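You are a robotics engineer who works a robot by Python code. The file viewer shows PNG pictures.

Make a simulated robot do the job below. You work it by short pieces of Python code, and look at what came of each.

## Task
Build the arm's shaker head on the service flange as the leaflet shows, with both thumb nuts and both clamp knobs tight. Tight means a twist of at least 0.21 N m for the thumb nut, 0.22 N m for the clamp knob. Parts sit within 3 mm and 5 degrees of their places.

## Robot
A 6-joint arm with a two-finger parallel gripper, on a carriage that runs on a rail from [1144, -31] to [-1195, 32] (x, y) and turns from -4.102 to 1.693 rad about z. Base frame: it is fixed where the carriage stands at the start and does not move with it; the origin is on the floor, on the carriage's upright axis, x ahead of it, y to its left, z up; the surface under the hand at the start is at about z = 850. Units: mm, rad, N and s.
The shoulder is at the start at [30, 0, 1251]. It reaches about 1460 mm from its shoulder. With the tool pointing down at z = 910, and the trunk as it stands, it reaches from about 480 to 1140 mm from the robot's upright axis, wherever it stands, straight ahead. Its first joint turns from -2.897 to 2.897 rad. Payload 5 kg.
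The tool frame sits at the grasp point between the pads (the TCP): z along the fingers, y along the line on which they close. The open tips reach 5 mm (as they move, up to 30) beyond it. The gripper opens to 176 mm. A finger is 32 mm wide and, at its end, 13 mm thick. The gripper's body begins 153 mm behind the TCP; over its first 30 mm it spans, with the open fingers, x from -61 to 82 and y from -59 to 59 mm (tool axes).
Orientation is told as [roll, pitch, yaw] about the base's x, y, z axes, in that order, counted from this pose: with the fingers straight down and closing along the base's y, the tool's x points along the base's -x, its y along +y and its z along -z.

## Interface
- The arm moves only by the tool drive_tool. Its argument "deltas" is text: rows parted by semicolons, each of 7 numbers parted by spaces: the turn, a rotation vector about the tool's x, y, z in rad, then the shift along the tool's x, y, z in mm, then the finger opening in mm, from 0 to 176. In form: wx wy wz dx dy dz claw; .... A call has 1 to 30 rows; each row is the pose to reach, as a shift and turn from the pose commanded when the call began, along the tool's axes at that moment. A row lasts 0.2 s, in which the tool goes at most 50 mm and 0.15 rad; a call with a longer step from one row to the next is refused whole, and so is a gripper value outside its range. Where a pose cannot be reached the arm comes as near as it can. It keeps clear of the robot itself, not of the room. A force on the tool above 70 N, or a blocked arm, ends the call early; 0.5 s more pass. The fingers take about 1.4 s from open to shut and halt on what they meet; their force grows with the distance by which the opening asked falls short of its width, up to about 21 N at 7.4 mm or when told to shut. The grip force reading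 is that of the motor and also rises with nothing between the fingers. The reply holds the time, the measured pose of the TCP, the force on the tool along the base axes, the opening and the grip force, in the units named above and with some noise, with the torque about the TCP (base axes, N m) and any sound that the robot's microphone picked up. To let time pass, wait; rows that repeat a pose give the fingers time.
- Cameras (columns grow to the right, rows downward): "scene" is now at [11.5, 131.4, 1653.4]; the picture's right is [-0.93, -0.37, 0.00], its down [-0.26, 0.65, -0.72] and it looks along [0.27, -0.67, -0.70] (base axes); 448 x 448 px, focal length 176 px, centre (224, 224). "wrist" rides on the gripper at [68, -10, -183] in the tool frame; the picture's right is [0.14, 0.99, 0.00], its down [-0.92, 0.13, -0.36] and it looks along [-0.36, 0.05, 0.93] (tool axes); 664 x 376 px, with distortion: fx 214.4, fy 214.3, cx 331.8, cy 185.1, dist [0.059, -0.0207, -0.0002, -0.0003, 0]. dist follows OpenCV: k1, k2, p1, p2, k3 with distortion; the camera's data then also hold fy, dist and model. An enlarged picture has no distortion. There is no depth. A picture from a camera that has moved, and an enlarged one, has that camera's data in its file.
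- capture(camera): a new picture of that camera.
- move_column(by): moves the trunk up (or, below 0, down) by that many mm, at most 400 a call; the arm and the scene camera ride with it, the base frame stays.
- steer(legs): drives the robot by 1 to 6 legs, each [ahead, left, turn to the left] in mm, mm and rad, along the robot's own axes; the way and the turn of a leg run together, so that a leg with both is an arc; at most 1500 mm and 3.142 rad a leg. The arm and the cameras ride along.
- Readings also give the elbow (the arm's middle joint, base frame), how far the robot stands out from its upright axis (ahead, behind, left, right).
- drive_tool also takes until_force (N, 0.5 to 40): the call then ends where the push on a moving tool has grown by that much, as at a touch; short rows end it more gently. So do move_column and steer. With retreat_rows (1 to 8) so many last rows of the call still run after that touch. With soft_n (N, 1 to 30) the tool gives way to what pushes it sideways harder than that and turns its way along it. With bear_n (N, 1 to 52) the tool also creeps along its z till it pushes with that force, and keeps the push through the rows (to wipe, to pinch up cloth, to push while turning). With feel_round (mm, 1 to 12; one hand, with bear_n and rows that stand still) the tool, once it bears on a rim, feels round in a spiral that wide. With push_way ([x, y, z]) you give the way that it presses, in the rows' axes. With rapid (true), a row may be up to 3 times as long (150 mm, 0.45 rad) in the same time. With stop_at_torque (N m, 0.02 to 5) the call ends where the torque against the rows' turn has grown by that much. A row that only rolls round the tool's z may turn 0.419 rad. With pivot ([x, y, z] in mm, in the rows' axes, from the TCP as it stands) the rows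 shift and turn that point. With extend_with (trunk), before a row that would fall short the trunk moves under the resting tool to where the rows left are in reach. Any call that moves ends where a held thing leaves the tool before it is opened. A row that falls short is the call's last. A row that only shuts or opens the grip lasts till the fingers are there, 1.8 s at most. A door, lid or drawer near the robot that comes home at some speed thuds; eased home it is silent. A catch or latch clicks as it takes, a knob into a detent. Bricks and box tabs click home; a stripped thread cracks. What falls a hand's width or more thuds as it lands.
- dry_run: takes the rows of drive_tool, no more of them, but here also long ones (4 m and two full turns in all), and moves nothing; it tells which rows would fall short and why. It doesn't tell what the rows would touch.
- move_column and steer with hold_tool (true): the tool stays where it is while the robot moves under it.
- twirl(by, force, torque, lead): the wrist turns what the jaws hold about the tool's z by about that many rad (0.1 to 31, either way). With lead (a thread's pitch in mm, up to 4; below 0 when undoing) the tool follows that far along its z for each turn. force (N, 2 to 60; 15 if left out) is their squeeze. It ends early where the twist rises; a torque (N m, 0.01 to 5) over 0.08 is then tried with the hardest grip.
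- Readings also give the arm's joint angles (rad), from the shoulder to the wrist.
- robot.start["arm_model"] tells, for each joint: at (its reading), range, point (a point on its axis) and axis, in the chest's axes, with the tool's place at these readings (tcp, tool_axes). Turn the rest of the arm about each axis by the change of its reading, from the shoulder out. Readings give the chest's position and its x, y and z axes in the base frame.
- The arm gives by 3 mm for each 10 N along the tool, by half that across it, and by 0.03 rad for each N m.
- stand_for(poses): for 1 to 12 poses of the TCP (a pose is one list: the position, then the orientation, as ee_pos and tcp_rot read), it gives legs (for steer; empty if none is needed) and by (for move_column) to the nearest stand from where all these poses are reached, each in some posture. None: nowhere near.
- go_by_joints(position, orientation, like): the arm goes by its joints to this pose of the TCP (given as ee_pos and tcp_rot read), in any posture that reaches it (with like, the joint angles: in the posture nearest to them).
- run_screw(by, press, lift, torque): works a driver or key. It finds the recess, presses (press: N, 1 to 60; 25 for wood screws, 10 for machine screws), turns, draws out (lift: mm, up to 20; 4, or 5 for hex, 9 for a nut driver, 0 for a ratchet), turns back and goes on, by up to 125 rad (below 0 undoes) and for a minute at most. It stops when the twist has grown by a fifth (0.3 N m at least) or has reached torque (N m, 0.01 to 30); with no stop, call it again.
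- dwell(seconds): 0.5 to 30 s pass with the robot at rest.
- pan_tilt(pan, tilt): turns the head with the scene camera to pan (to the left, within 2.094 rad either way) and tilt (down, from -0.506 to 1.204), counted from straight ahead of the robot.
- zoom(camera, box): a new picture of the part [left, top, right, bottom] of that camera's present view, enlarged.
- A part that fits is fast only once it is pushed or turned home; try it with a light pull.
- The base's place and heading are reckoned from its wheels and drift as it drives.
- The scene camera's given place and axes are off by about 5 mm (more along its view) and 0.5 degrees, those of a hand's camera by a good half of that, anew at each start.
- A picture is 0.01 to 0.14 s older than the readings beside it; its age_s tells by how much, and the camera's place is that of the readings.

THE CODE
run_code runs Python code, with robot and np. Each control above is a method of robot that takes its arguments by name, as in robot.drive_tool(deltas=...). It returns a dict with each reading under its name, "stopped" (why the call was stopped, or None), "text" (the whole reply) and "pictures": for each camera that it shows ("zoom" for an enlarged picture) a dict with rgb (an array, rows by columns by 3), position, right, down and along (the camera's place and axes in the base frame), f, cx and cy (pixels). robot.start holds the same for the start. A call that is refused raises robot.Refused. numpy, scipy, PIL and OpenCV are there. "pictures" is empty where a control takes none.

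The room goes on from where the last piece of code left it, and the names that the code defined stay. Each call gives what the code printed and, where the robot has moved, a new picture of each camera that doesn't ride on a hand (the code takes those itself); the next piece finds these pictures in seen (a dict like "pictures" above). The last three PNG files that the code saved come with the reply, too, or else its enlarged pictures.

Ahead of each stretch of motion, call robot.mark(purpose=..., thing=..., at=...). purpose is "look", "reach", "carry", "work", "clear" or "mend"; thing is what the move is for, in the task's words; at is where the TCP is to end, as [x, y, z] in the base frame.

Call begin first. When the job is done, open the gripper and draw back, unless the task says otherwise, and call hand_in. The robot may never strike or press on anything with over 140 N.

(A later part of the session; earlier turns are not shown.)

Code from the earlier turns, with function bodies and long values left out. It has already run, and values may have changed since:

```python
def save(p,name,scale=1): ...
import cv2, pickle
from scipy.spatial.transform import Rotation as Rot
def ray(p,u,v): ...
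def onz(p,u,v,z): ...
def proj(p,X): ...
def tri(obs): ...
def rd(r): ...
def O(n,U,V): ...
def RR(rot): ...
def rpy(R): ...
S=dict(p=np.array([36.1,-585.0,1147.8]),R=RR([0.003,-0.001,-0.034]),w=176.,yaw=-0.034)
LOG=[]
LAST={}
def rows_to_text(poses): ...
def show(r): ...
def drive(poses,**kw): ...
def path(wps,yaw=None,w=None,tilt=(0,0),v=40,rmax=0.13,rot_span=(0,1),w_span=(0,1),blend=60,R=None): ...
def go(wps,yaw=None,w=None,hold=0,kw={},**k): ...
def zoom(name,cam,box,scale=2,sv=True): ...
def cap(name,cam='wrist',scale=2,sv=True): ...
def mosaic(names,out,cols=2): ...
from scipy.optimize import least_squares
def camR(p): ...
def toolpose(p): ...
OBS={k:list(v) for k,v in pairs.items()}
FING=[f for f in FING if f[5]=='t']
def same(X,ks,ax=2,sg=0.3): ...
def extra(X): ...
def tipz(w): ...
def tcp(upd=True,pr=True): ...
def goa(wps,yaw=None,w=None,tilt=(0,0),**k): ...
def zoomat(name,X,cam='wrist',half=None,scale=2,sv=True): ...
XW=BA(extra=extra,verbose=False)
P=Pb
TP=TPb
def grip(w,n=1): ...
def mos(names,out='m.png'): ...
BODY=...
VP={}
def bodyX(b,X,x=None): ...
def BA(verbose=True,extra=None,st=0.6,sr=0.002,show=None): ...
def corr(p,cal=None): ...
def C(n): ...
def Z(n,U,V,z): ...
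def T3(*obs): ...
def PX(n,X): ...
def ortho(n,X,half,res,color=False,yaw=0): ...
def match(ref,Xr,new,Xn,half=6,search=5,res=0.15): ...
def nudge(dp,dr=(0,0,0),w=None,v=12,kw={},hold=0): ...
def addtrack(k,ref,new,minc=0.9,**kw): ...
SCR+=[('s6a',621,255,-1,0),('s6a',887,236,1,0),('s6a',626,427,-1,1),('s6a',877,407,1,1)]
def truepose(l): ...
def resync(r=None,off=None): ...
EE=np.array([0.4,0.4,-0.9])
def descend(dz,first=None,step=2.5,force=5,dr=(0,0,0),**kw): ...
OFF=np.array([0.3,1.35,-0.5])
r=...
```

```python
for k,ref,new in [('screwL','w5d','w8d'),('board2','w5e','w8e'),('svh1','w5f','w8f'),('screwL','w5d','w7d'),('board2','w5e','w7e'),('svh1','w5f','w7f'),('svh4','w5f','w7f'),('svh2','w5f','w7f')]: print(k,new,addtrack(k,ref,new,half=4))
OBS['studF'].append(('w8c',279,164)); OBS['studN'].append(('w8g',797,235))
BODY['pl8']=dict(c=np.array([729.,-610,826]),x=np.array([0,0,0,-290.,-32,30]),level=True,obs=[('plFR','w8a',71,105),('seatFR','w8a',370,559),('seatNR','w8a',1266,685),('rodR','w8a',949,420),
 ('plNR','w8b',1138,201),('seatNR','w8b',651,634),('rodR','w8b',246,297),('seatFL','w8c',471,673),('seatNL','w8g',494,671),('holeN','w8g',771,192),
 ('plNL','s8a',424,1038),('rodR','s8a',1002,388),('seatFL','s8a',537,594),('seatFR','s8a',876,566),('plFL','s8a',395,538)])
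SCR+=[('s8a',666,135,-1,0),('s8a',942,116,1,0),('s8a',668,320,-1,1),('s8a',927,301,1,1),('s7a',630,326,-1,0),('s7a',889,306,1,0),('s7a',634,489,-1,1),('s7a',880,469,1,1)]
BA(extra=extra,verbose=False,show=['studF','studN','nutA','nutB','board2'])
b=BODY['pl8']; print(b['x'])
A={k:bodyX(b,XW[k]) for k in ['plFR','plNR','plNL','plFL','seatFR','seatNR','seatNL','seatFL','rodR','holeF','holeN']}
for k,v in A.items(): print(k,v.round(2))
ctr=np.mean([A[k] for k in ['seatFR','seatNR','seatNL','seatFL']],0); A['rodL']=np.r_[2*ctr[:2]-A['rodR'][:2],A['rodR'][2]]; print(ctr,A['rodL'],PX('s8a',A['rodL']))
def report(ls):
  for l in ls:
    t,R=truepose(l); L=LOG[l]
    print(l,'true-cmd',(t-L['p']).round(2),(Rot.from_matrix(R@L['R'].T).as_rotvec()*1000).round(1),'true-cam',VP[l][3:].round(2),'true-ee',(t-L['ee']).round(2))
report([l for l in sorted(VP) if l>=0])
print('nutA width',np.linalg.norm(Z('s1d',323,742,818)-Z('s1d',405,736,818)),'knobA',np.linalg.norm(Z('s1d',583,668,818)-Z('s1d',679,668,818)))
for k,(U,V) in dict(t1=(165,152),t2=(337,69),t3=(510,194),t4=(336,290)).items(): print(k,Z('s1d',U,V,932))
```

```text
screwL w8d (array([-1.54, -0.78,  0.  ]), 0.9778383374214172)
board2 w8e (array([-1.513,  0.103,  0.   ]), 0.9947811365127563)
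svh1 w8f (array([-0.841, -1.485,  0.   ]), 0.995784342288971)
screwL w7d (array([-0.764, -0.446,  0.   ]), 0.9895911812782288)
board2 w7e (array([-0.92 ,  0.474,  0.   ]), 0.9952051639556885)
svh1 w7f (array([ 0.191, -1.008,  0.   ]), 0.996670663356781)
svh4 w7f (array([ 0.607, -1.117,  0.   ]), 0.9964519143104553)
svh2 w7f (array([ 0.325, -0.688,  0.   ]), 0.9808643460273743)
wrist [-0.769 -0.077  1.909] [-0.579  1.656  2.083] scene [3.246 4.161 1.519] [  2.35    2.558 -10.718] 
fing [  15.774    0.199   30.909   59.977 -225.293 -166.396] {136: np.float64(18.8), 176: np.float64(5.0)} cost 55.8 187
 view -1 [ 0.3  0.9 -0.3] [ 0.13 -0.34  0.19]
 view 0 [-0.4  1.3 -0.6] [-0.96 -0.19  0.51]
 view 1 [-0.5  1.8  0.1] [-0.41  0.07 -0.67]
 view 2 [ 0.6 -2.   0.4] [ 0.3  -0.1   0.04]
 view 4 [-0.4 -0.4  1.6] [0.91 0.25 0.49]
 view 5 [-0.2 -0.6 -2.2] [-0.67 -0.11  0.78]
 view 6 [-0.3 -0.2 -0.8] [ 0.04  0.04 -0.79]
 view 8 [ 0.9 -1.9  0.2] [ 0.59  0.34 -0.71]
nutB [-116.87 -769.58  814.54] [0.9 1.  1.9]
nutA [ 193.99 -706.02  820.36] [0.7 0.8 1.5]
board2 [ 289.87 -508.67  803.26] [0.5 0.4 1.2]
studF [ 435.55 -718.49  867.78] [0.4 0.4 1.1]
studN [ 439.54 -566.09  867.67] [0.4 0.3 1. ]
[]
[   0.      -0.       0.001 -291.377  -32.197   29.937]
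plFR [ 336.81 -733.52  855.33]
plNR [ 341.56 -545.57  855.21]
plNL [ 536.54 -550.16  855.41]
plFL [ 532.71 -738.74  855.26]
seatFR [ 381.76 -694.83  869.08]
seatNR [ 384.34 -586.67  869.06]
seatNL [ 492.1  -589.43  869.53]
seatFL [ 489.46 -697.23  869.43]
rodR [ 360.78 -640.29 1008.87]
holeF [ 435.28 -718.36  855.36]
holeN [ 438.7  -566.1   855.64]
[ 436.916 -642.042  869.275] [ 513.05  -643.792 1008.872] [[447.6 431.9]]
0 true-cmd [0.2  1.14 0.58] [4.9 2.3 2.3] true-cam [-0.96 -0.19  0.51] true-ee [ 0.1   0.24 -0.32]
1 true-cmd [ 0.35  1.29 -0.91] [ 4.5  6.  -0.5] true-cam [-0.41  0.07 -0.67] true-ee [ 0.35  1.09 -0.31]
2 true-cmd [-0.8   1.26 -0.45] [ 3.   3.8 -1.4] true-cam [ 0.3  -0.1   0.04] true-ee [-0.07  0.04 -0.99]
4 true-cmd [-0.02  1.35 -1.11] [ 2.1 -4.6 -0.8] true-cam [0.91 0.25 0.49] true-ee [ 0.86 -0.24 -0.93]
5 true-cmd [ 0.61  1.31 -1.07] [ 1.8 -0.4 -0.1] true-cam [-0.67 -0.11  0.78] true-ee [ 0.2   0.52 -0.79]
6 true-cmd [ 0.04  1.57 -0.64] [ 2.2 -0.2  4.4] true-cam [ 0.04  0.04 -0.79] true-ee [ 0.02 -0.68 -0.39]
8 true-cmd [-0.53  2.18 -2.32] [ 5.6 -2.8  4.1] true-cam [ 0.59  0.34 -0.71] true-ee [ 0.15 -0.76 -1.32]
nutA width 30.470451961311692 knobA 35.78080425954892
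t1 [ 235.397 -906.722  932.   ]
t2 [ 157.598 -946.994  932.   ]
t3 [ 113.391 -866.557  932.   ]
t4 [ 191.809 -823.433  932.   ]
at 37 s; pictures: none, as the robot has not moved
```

```python
def hand_pts(w):
    tz=tipz(w); pts=[]
    prof=[(tz,0,13,16),(tz-12,0,15,16),(tz-28,0,17,16),(tz-45,0,29,19),(tz-65,0,27,18),(tz-90,0,35,20)]
    for s in (-1,1):
        for z,y0,y1,hx in prof:
            for y in np.linspace(w/2+y0,w/2+y1,3):
                for x in (-hx,0,hx): pts.append((x,s*y,z))
        for f in (0.33,0.66):
            z=(tz-90)*(1-f)-153*f
            for y in ((w/2)*(1-f)+10*f,(w/2+35)*(1-f)+50*f):
                for x in (-20,0,20): pts.append((x,s*y,z))
    for z in (-153,-183,-230):
        for x in np.linspace(-61,82,8):
            for y in np.linspace(-62,62,7): pts.append((x,y,z))
    return np.array(pts)
YA=-0.026
OBST={'rodR':('c',360.8,-640.3,4,1009),'rodL':('c',513,-643.8,4,1009),'seat':('b',436.9,-642,54,54,YA,869.3),'plate':('b',436.9,-642,98,94,YA,855.4),
 'tube':('b',174.5,-886,47,47,0.49,932),'spA':('c',22,-851,8,937),'spB':('c',-48,-849,8,937),'lid':('b',20,-571,100,55,-0.03,828),'spout':('c',20,-571,15,857),
 'gasket':('b',187,-600,51,51,-0.1,824),'board':('b',92,-708,197,203,YA,803.3),'bench':('b',400,-760,560,310,YA,798),'bench2':('b',-700,-760,535,330,YA,852),'upstand':('b',400,-1100,1500,35,YA,880),
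 'sieve':('b',480,-838,50,50,-0.46,815),'svk':('c',478,-839,8,837),'leaf1':('b',795,-790,222,60,-0.087,880),'leaf2':('b',792,-835,222,55,-0.087,970),'leaf3':('b',790,-875,222,45,-0.087,1065),
 'knobA':('c',89,-729,17,820),'knobB':('c',12,-975,17,815),'cap':('c',-58,-975,21,820),'nutB':('c',-117,-770,15,815),'nutA':('c',194,-706,15,820.4)}
def dist_obst(o,X):
    if o[0]=='c': h=np.hypot(X[:,0]-o[1],X[:,1]-o[2])-o[3]; v=X[:,2]-o[4]
    else:
        c,s=np.cos(o[5]),np.sin(o[5]); dx=X[:,0]-o[1];dy=X[:,1]-o[2]
        a=np.abs(c*dx+s*dy)-o[3]; b=np.abs(-s*dx+c*dy)-o[4]; h=np.where((a>0)&(b>0),np.hypot(a,b),np.maximum(a,b)); v=X[:,2]-o[6]
    return np.where((h>0)&(v>0),np.hypot(h,v),np.maximum(h,v)).min()
def clearance(poses,held=None,skip=(),lim=25,noprint=False):
    pp=[(S['p'],S['R'],S['w'])]+list(poses); best={}
    for i,(a,b) in enumerate(zip(pp,pp[1:])):
        rv=Rot.from_matrix(a[1].T@b[1]).as_rotvec()
        for f in (0.25,0.5,0.75,1):
            p=a[0]+(b[0]-a[0])*f+OFF; R=a[1]@Rot.from_rotvec(rv*f).as_matrix(); pts=hand_pts(a[2]+(b[2]-a[2])*f)
            if held is not None: pts=np.vstack([pts,held])
            X=p+pts@R.T
            for k,o in OBST.items():
                if k in skip: continue
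                d=dist_obst(o,X)
                if k not in best or d<best[k][0]: best[k]=(round(float(d),1),i)
    out={k:v for k,v in best.items() if v[0]<lim}
    if not noprint: print('  rows',len(poses),'clear',out)
    return min([v[0] for v in best.values()])
OFF=np.array([-0.3,1.8,-2.2]); ROFF=np.array([0.004,0.0,0.003]); EE=np.array([0.2,0.0,-0.7])
def upd(gain=0.55,pr=True):
    global OFF,ROFF
    p=robot.capture(camera='wrist')['pictures']['wrist']; t,R=toolpose(p); TP[len(LOG)-1]=(t,R)
    m=(t+np.array(LAST['ee_pos'])+EE)/2-S['p']
    mr=(Rot.from_matrix(R@S['R'].T).as_rotvec()*2+Rot.from_matrix(RR(LAST['tcp_rot'])@S['R'].T).as_rotvec())/3
    OFF=OFF+gain*(m-OFF); ROFF=ROFF+max(gain,0.7)*(mr-ROFF)
    te=S['p']+OFF; Re=Rot.from_rotvec(ROFF).as_matrix()@S['R']
    VP[len(LOG)-1]=np.r_[Rot.from_matrix(Re@R.T).as_rotvec(),te-t]
    if pr: print('  est',te.round(2),rpy(Re).round(4),'meas off',m.round(2),mr.round(4))
    return te,Re
def plan(wps,yaw=None,w=None,tilt=(0,0),**k):
    yc=S['yaw'] if yaw is None else yaw-ROFF[2]
    return path([np.array(x,float)-OFF for x in wps],yc,w,tilt=np.array(tilt)-ROFF[:2],**k)
def mv(wps,yaw=None,w=None,held=None,skip=(),minclear=6,kw={},hold=0,dry=False,**k):
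    poses,y1=plan(wps,yaw,w,**k); poses+=[poses[-1]]*hold
    c=clearance(poses,held,skip)
    if dry: return poses
    assert c>=minclear,('clearance',c); assert len(poses)<=30
    r=drive(poses,**kw); S['yaw']=y1
    if r['stopped']: upd(1.0)
    else: upd()
    return r
robot.mark(purpose='reach',thing='thumb nut',at=[194,-706,841])
r=mv([[310,-675,945],[194,-706,925],[194,-706,885]],yaw=YA,w=52,w_span=(0.3,0.9),v=35)
cap('w9'); zoomat('w9a',XW['nutA']); print(PX('w9a',XW['nutA']))
```

```text
rows 11 clear {}
t 40.1 stop None | ee [193.7, -705.9, 885.3] [0.0, 0.0, -0.026] | cmd [ 194.3 -707.8  887.2] [-0.004 -0.    -0.029] | F [-0.2, 0.9, 0.0] T [-0.02, -0.03, 0.01] | w 51.5 0.0
    joints allow a turn about the tool's z of: [4.712, -1.222]
  est [ 194.15 -706.02  885.17] [-0.    -0.001 -0.026] meas off [-0.02  1.77 -1.89] [ 0.004 -0.001  0.003]
[[670.2 376. ]]
at 40 s; pictures: scene, w9.png, w9a.png
```

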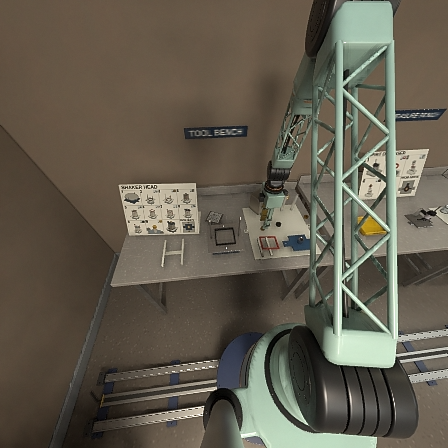

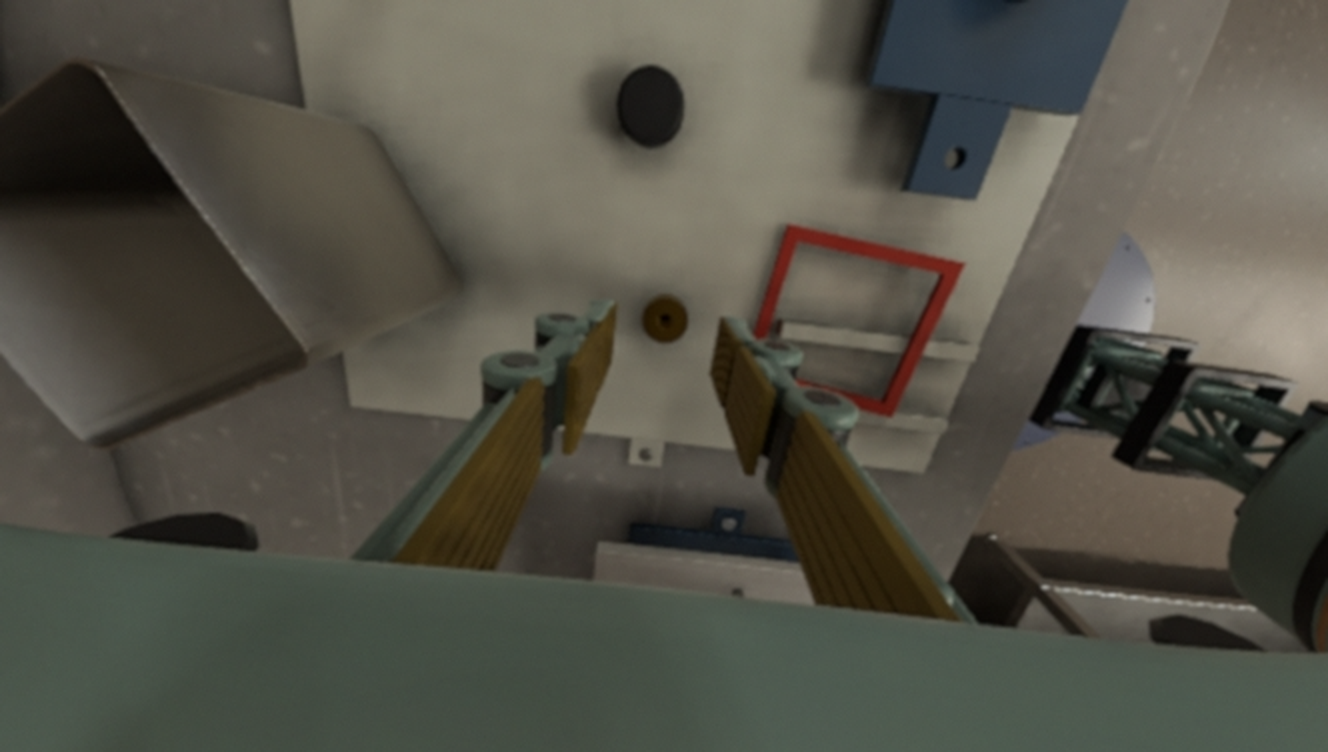

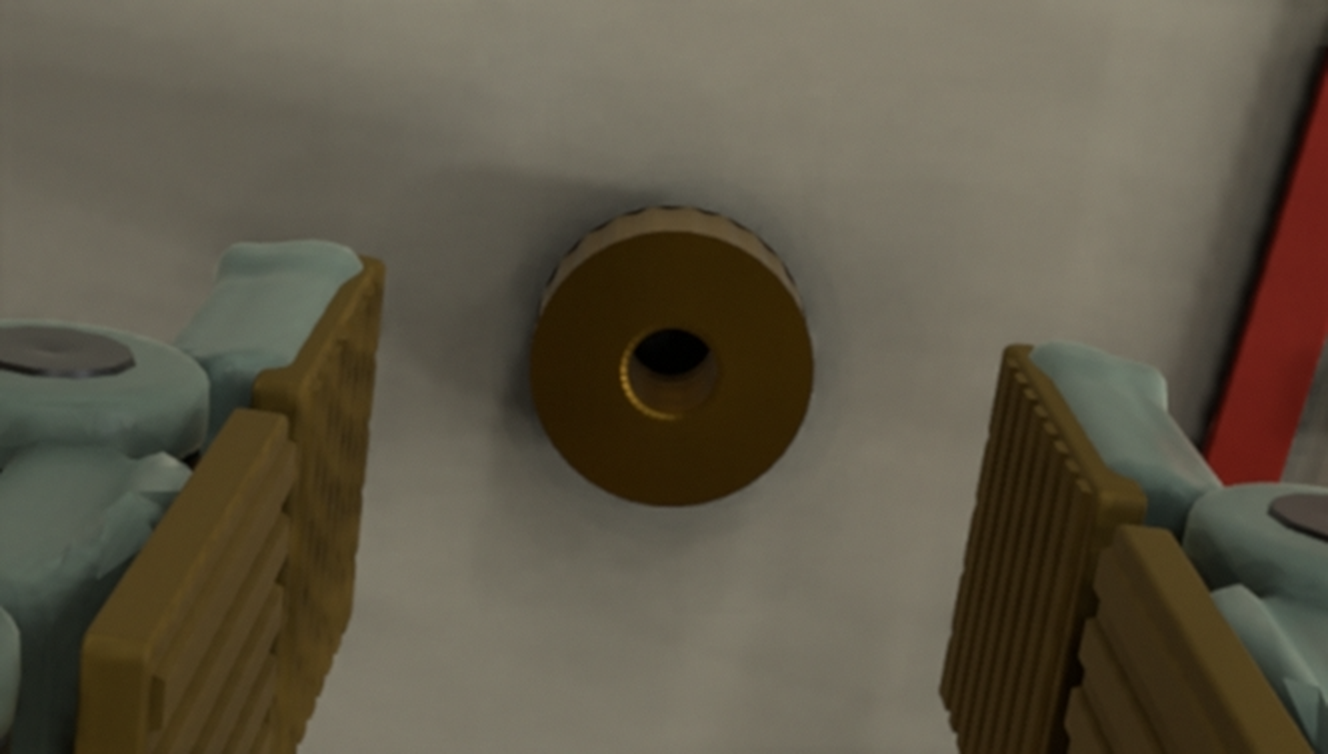

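```python
zoom('w9b','wrist',[360,105,500,215]); zoom('w9c','wrist',[0,20,250,230]); zoom('w9d','wrist',[280,20,390,82]); zoom('w9e','wrist',[420,20,550,105]); zoom('w9f','wrist',[280,205,390,295]); zoom('w9g','wrist',[400,190,510,252])
zoom('s9a','scene',[241,184,315,258],3)
for k in ['w9b','w9c']: save(P[k],k+'.png',2)
for k,ref,new in [('screwL','w5d','w9f'),('board2','w5e','w9g')]: print(k,PX(new,XW[k]),addtrack(k,ref,new,half=5,minc=0.8))
print(T3(('w9a',671,371),('s1d',366,736),('w1b',503,577)))
```

```text
no match screwL 0.5383548736572266
screwL [[558.8 193.7]] (array([-2.401,  0.127,  0.   ]), 0.5383548736572266)
board2 [[759.1 564.7]] (array([-0.653, -0.933,  0.   ]), 0.8871375322341919)
(array([ 193.806, -706.019,  820.211]), [0.28, 0.27, 0.18])
at 40 s; pictures: s9a.png, w9b.png, w9c.png
```

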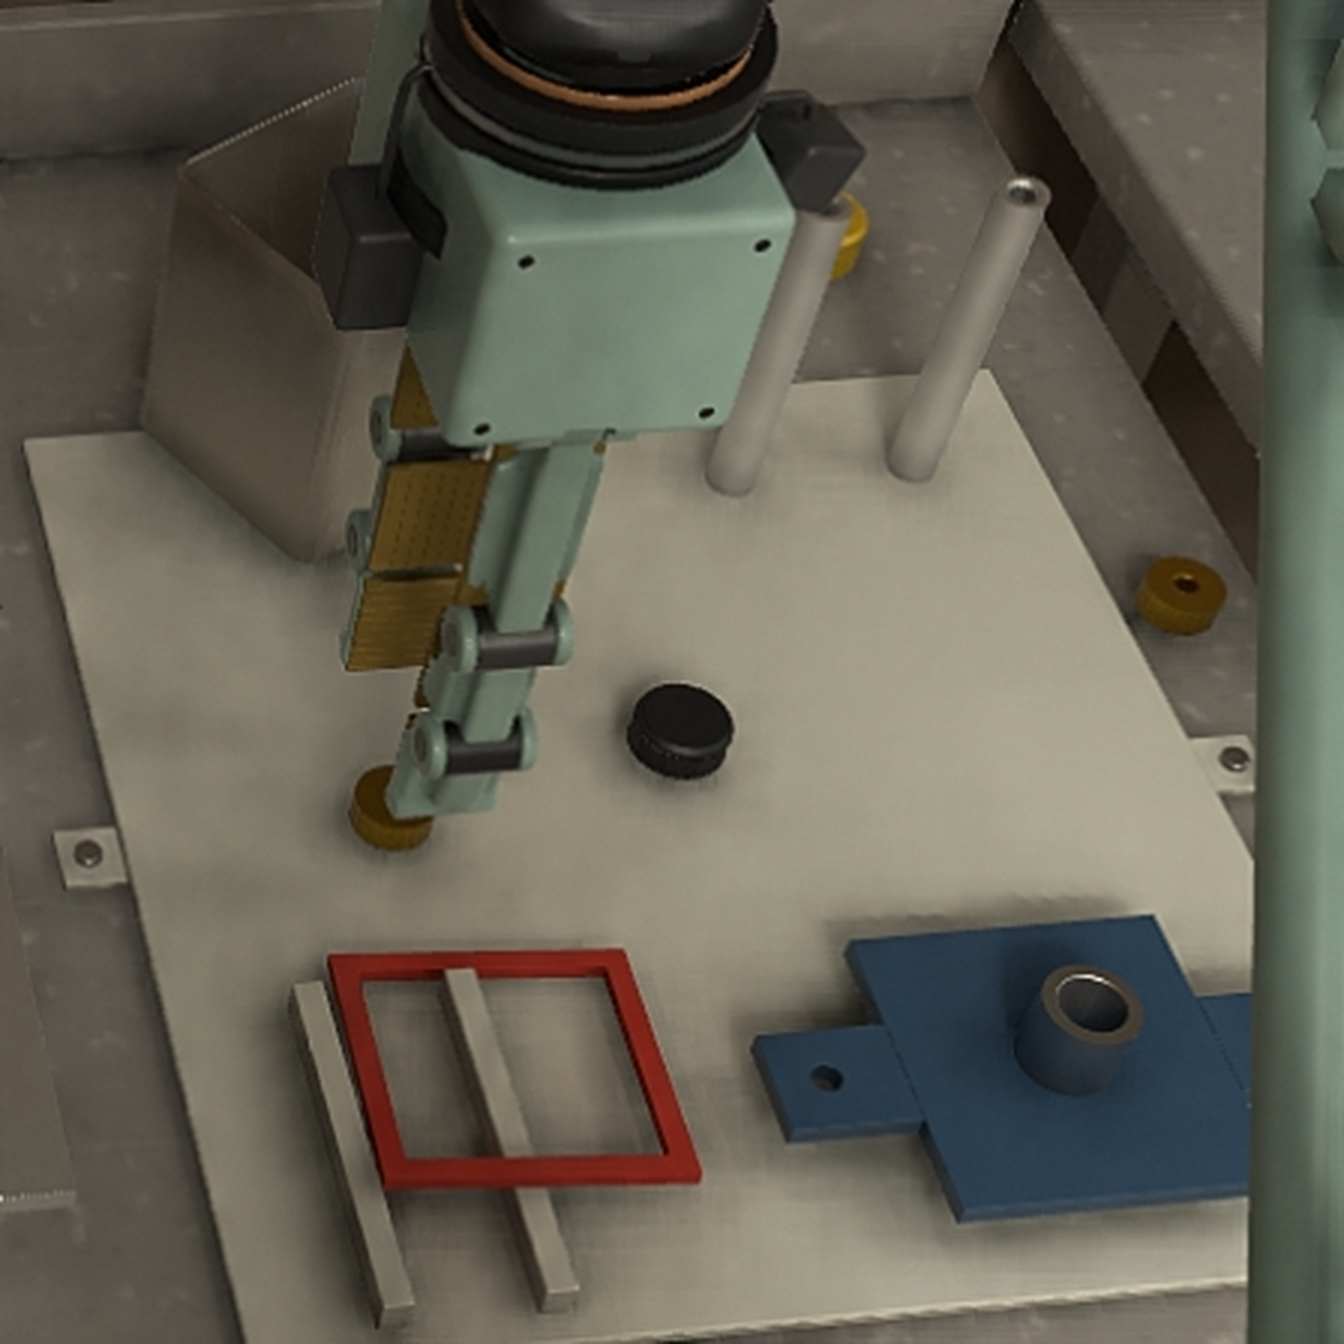

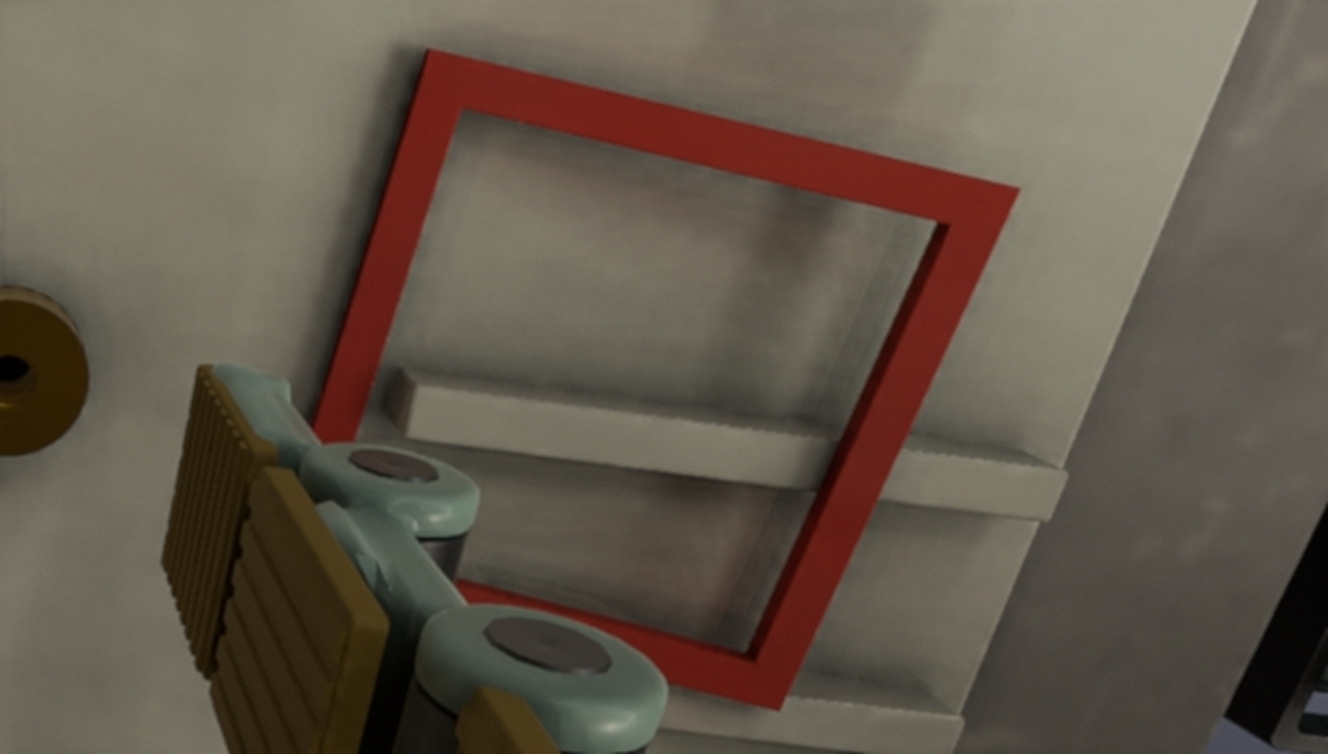

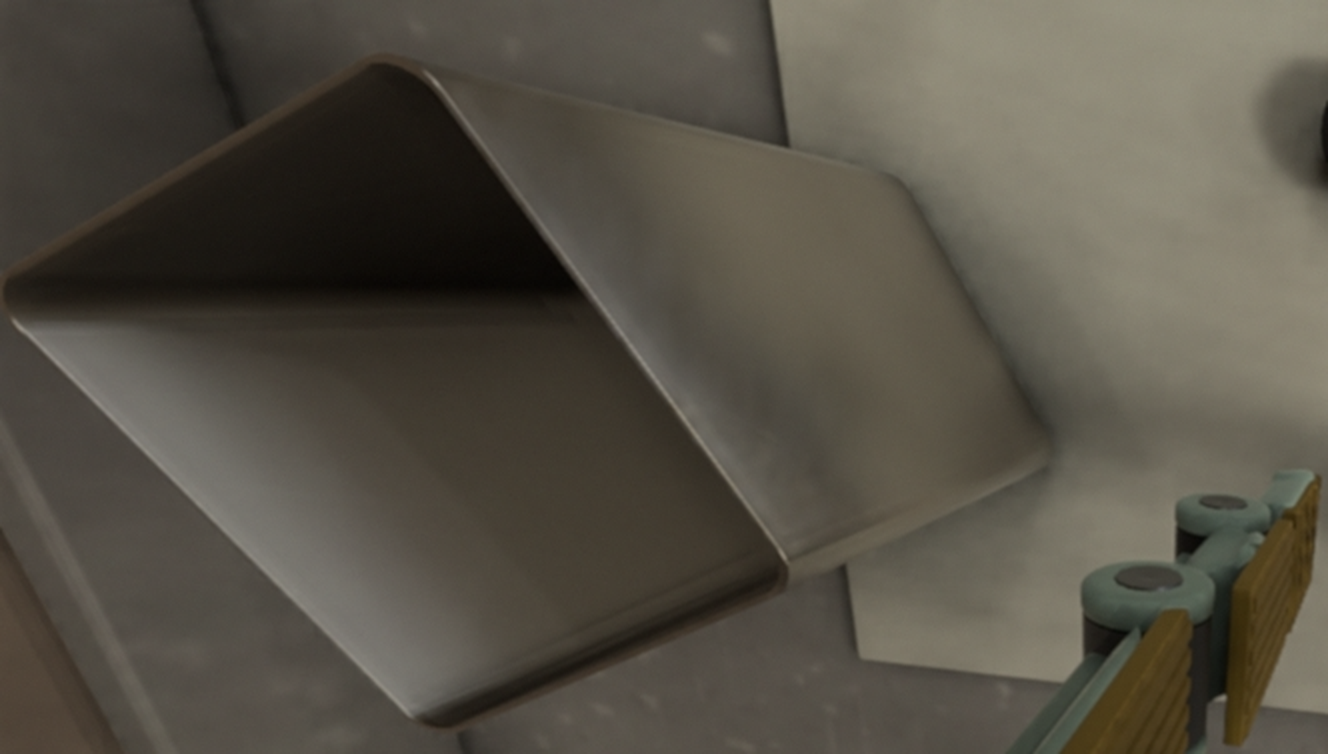

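View /workdir/runs/start0/w9e.png

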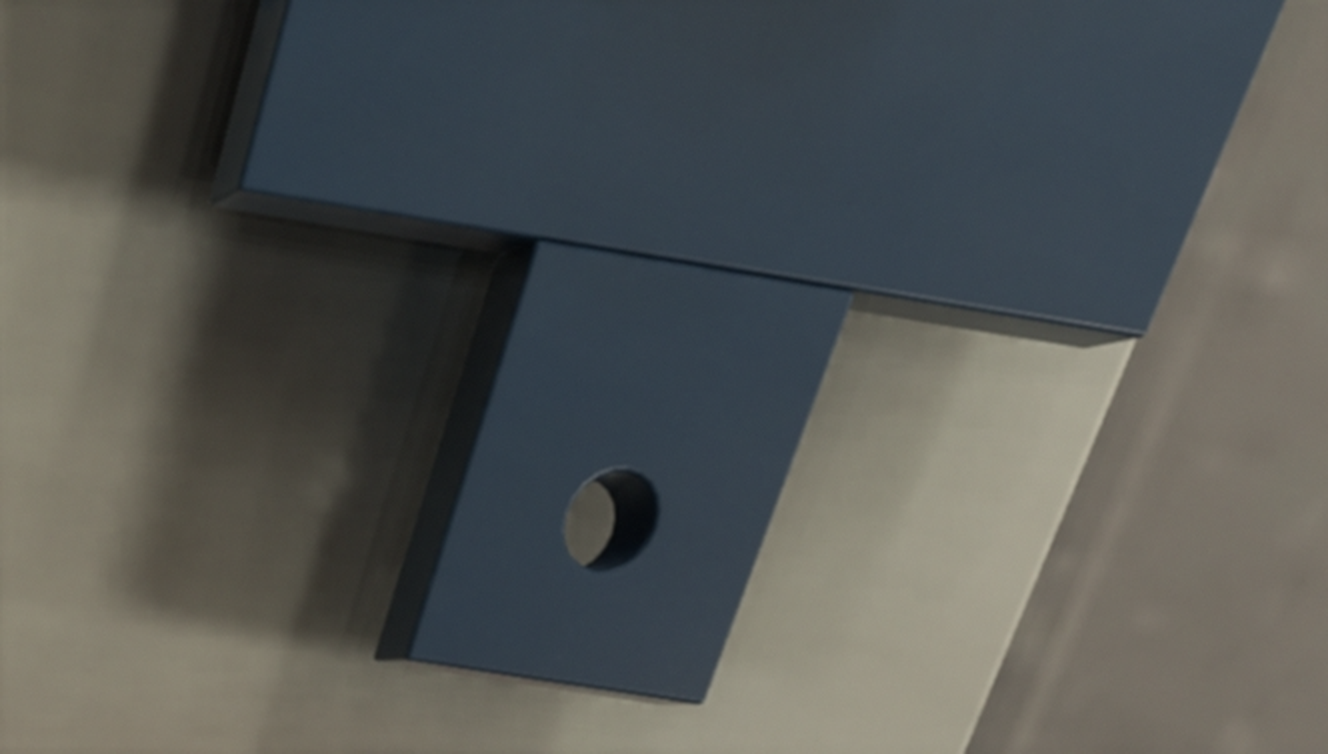

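View /workdir/runs/start0/w9f.png

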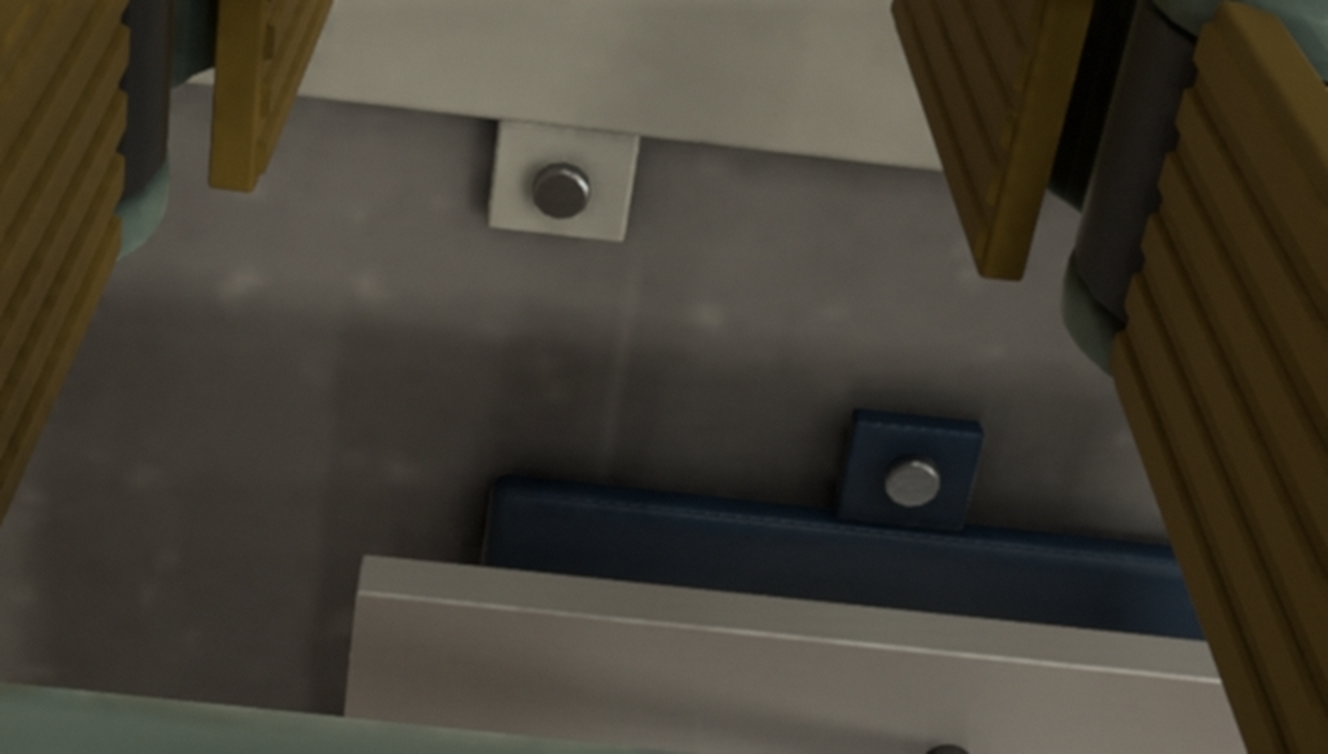

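```python
OBS['screwL'].append(('w9f',559,194)); OBS['nutA'].append(('w9a',671,370)); OBS['lidh2'].append(('w9e',610,519))
OBS['g2'].append(('w9b',428,48)); OBS['g3'].append(('w9b',1021,188)); OBS['g4'].append(('w9b',781,710))
BODY['pl8']['obs'].append(('plFR','w9f',359,592))
SCR+=[('s9a',527,261,-1,0),('s9a',763,245,1,0),('s9a',482,429,-1,1),('s9a',707,412,1,1)]
FING+=[('w9a',385,262,1,-1,'t',51.5),('w9a',1005,348,1,1,'t',51.5),('w9a',940,692,-1,1,'t',51.5)]
BA(extra=extra,verbose=False,show=['nutA','g1','g2','g3','g4','lidh1','lidh2','spout','board2','spA','spB'])
report([len(LOG)-1])
def circ(c,r,z,n=90): a=np.linspace(0,2*np.pi,n,endpoint=False); return np.stack([c[0]+r*np.cos(a),c[1]+r*np.sin(a),np.full(n,z)],1)
c=XW['nutA']
for h in (0,12,14,16,18):
    uv=PX('w9a',circ(c,14,c[2]-h)); us=PX('s1d',circ(c,14,c[2]-h)); print(h,uv.min(0),uv.max(0),us.min(0),us.max(0))
t,R=truepose(len(LOG)-1); OFF=t-S['p']; print(OFF)
r=mv([[c[0],c[1],c[2]-9+29.7]],w=42,v=15,skip=('nutA',),minclear=3)
r=grip(18); upd()
zoomat('w10a',c); zoom('s10a','scene',[228,190,302,264],3)
```

```text
wrist [-0.855  0.382  2.015] [-0.681  1.635  2.033] scene [2.936 4.115 1.676] [  2.371   2.198 -10.417] 
fing [  15.757    0.226   30.921   59.516 -225.149 -166.185] {51.5: np.float64(30.0), 136: np.float64(18.8), 176: np.float64(5.0)} cost 62.3 202
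 view 0 [-0.7  0.8 -0.5] [-0.89 -0.17  0.46]
 view 1 [-0.7  1.8 -0.1] [-0.42  0.09 -0.66]
 view 2 [ 0.3 -2.   0.3] [ 0.29 -0.05  0.1 ]
 view 4 [-0.6 -0.9  1.6] [0.97 0.27 0.45]
 view 5 [-0.5 -1.  -2.1] [-0.61 -0.08  0.74]
 view 6 [-0.6 -0.7 -0.8] [ 0.12  0.08 -0.82]
 view 8 [ 0.6 -2.4  0.2] [ 0.66  0.38 -0.74]
 view 9 [ 2.7  2.9 -0.2] [-0.34 -0.18  0.08]
nutA [ 193.77 -706.11  820.04] [0.5 0.4 1.2]
spB [ -47.89 -848.93  936.9 ] [0.7 0.9 1.3]
spA [  22.26 -850.79  936.92] [0.6 0.8 1.3]
lidh1 [ -56.39 -569.07  828.06] [0.7 0.7 1.2]
lidh2 [  95.14 -573.14  828.14] [0.5 0.5 1.1]
spout [  19.98 -571.18  857.06] [0.7 0.7 1.4]
g1 [ 230.02 -652.33  808.44] [0.6 0.8 1.4]
g2 [ 132.99 -642.13  808.03] [0.5 0.5 1.2]
g3 [ 143.46 -547.    824.76] [0.5 0.5 1.1]
g4 [ 240.16 -556.85  823.88] [0.5 0.4 1.1]
board2 [ 290.   -508.74  803.4 ] [0.4 0.4 1. ]
[('f-1-1t136', 'w2b', array([ 0.4, -3.7]))]
9 true-cmd [ 0.02  1.46 -1.1 ] [6.3 1.1 2.4] true-cam [-0.34 -0.18  0.08] true-ee [ 0.62 -0.44  0.8 ]
0 [528.1 228.6] [813.7 506.5] [328. 707.] [405.7 766.6]
12 [533.3 204. ] [806.9 471.4] [322.8 727.7] [399.8 787.2]
14 [534.1 200.1] [805.8 465.8] [321.9 731.1] [398.8 790.6]
16 [534.9 196.3] [804.7 460.3] [321.1 734.5] [397.9 793.9]
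18 [535.7 192.5] [803.7 454.9] [320.2 737.9] [396.9 797.3]
[ 0.02   1.461 -1.1  ]
  rows 5 clear {'gasket': (16.7, 4), 'board': (7.3, 4), 'bench': (12.6, 4)}
t 41.9 stop None | ee [192.9, -706.7, 841.5] [-0.004, -0.002, -0.028] | cmd [ 193.7 -707.6  841.8] [-0.004  0.001 -0.029] | F [0.0, -0.1, 0.7] T [0.01, 0.0, -0.02] | w 41.5 0.1
    joints allow a turn about the tool's z of: [4.712, -1.222]
  est [ 193.86 -706.55  840.93] [-0.003 -0.001 -0.027] meas off [ 0.19  0.66 -0.77] [-0.001 -0.002  0.002]
t 42.4 stop None | ee [192.9, -706.7, 841.5] [-0.004, -0.002, -0.028] | cmd [ 193.7 -707.6  841.8] [-0.004  0.001 -0.029] | F [-0.1, -0.6, 1.1] T [-0.02, -0.01, 0.02] | w 28.0 20.0
    mean force: [-0.11, -0.14, 0.03] / joints allow a turn about the tool's z of: [4.712, -1.222]
  est [ 193.9  -706.72  840.98] [-0.004 -0.002 -0.027] meas off [ 0.19  0.71 -0.82] [-0.001 -0.002  0.002]
at 42 s; pictures: scene, w10a.png, s10a.png
```

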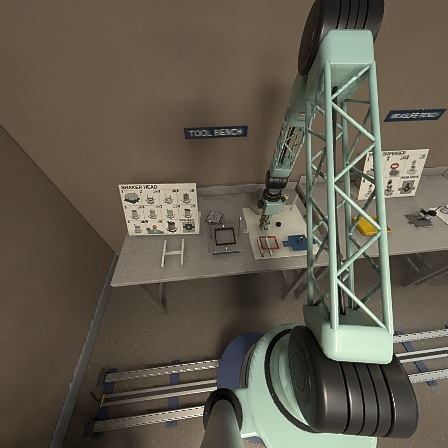

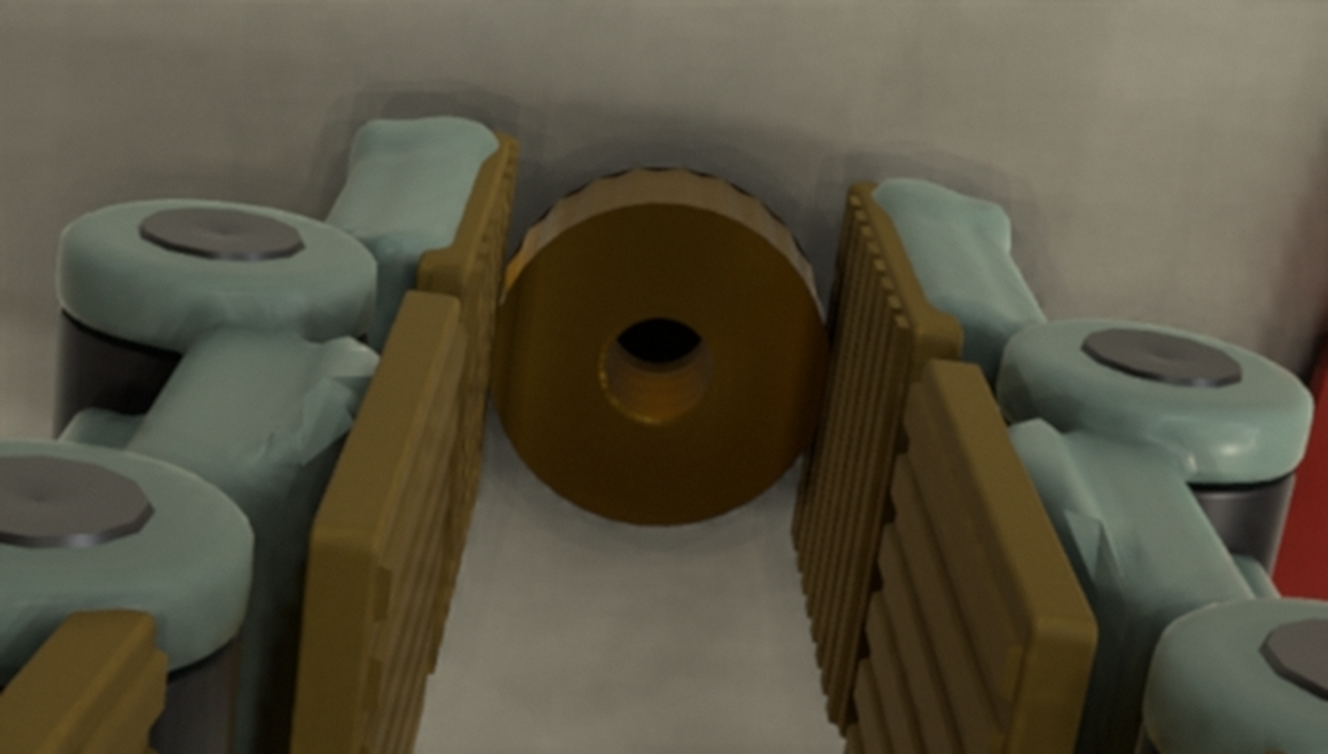

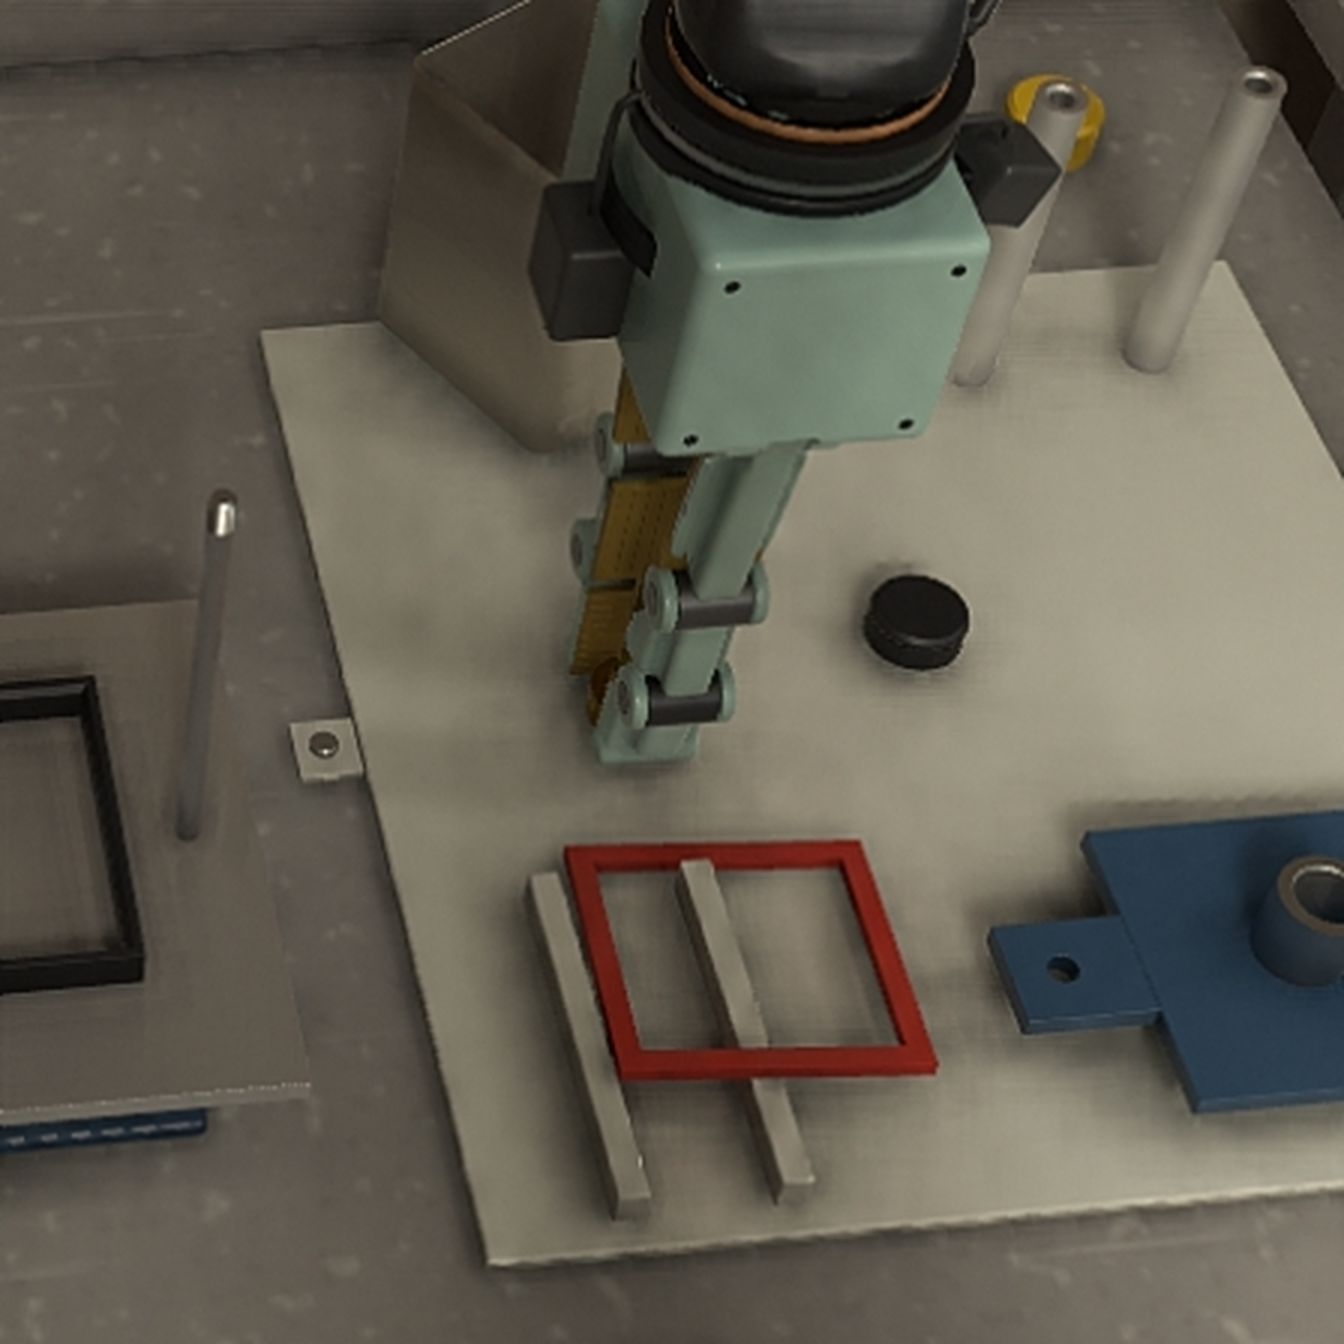

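```python
def fitcircle(n,c,r,z,band=1.5,res=0.05,sign=0,arcs=None,dbg=None):
    c=np.array([c[0],c[1],z],float)
    im=np.asarray(P[n]['rgb']).astype(np.float32); im=cv2.GaussianBlur(im,(0,0),0.7); cam=C(n)
    for it in range(3):
        a=np.linspace(0,2*np.pi,120,endpoint=False); rr=np.arange(r-band,r+band,res)
        pts=np.stack([c[0]+np.outer(np.cos(a),rr),c[1]+np.outer(np.sin(a),rr),np.full((len(a),len(rr)),z)],-1)
        uv=(proj(cam,pts.reshape(-1,3))-0.5).astype(np.float32).reshape(len(a),len(rr),2)
        v=cv2.remap(im,uv[...,0],uv[...,1],cv2.INTER_CUBIC); g=np.gradient(v,axis=1)
        s=np.linalg.norm(g,axis=2) if sign==0 else sign*g.sum(2)
        k=s.argmax(1); E=pts[np.arange(len(a)),k][:,:2]; ok=(k>1)&(k<len(rr)-2)&(s.max(1)>0.25*np.median(s.max(1)))
        if arcs is not None:
            d=uv[np.arange(len(a)),k]-(proj(cam,c)[0]-0.5); ang=np.degrees(np.arctan2(d[:,1],d[:,0]))%360
            ok&=np.any([(ang>=lo)&(ang<=hi) for lo,hi in arcs],axis=0)
        f=least_squares(lambda x:np.hypot(*(E[ok]-x[:2]).T)-x[2],[c[0],c[1],r],loss='cauchy',f_scale=0.08)
        c[:2]=f.x[:2]; r=f.x[2]; band=max(0.6,band*0.6)
    return c,round(float(r),2),round(float(np.median(np.abs(f.fun))),3),int(ok.sum())
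def intool(n,X):
    t,R=truepose(P[n]['log']); return R.T@(X-t)
f=fitcircle('w10a',c,14,820.04,arcs=[(30,150),(210,330)]); print(f); NH=intool('w10a',f[0]); print('nut top in tool',NH)
for h in (14,16,18): uv=PX('w10a',circ(f[0],4.0,820.04-h)); print(h,uv.min(0),uv.max(0))
OBST.pop('nutA')
def held_cyl(r,z0,z1): return np.vstack([circ([0,0],r,z,12) for z in (z0,z1)])
robot.mark(purpose='carry',thing='thumb nut',at=[439.5,-566,905])
sN=XW['studN']; yaw=1.50
tgt=sN+[0,0,10+16.6]-RR([0,0,yaw])@NH; print(tgt)
r=mv([[194,-706,900],[290,-565,935],[tgt[0],tgt[1],940],tgt],yaw=yaw,held=held_cyl(14,21,38),skip=('board','bench','gasket'),rot_span=(0.1,0.92),v=32,blend=45)
cap('w11'); zoom('s11a','scene',[190,205,264,279],3)
```

```text
(array([ 193.58 , -706.865,  820.04 ]), 13.89, 0.038, 78)
nut top in tool [ 0.349 -0.063 20.941]
14 [613.3 274.3] [705.4 362.6]
16 [613.7 268. ] [705.  355.7]
18 [614.1 261.8] [704.7 348.8]
[ 439.538 -565.75   915.412]
  rows 18 clear {'seat': (11.6, 17), 'plate': (22.0, 17)}
t 46.5 stop None | ee [437.8, -564.6, 914.4] [0.003, -0.001, 1.498] | cmd [ 439.4 -566.6  916.3] [ 0.002 -0.     1.498] | F [0.3, -0.2, 0.1] T [-0.05, -0.04, 0.0] | w 28.0 19.7
    joints allow a turn about the tool's z of: [5.934, -0.175]
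  est [ 438.94 -565.52  914.59] [ 0.002 -0.001  1.499] meas off [-0.94  1.27 -2.36] [0.001 0.    0.   ]
at 46 s; pictures: scene, w11.png, s11a.png
```

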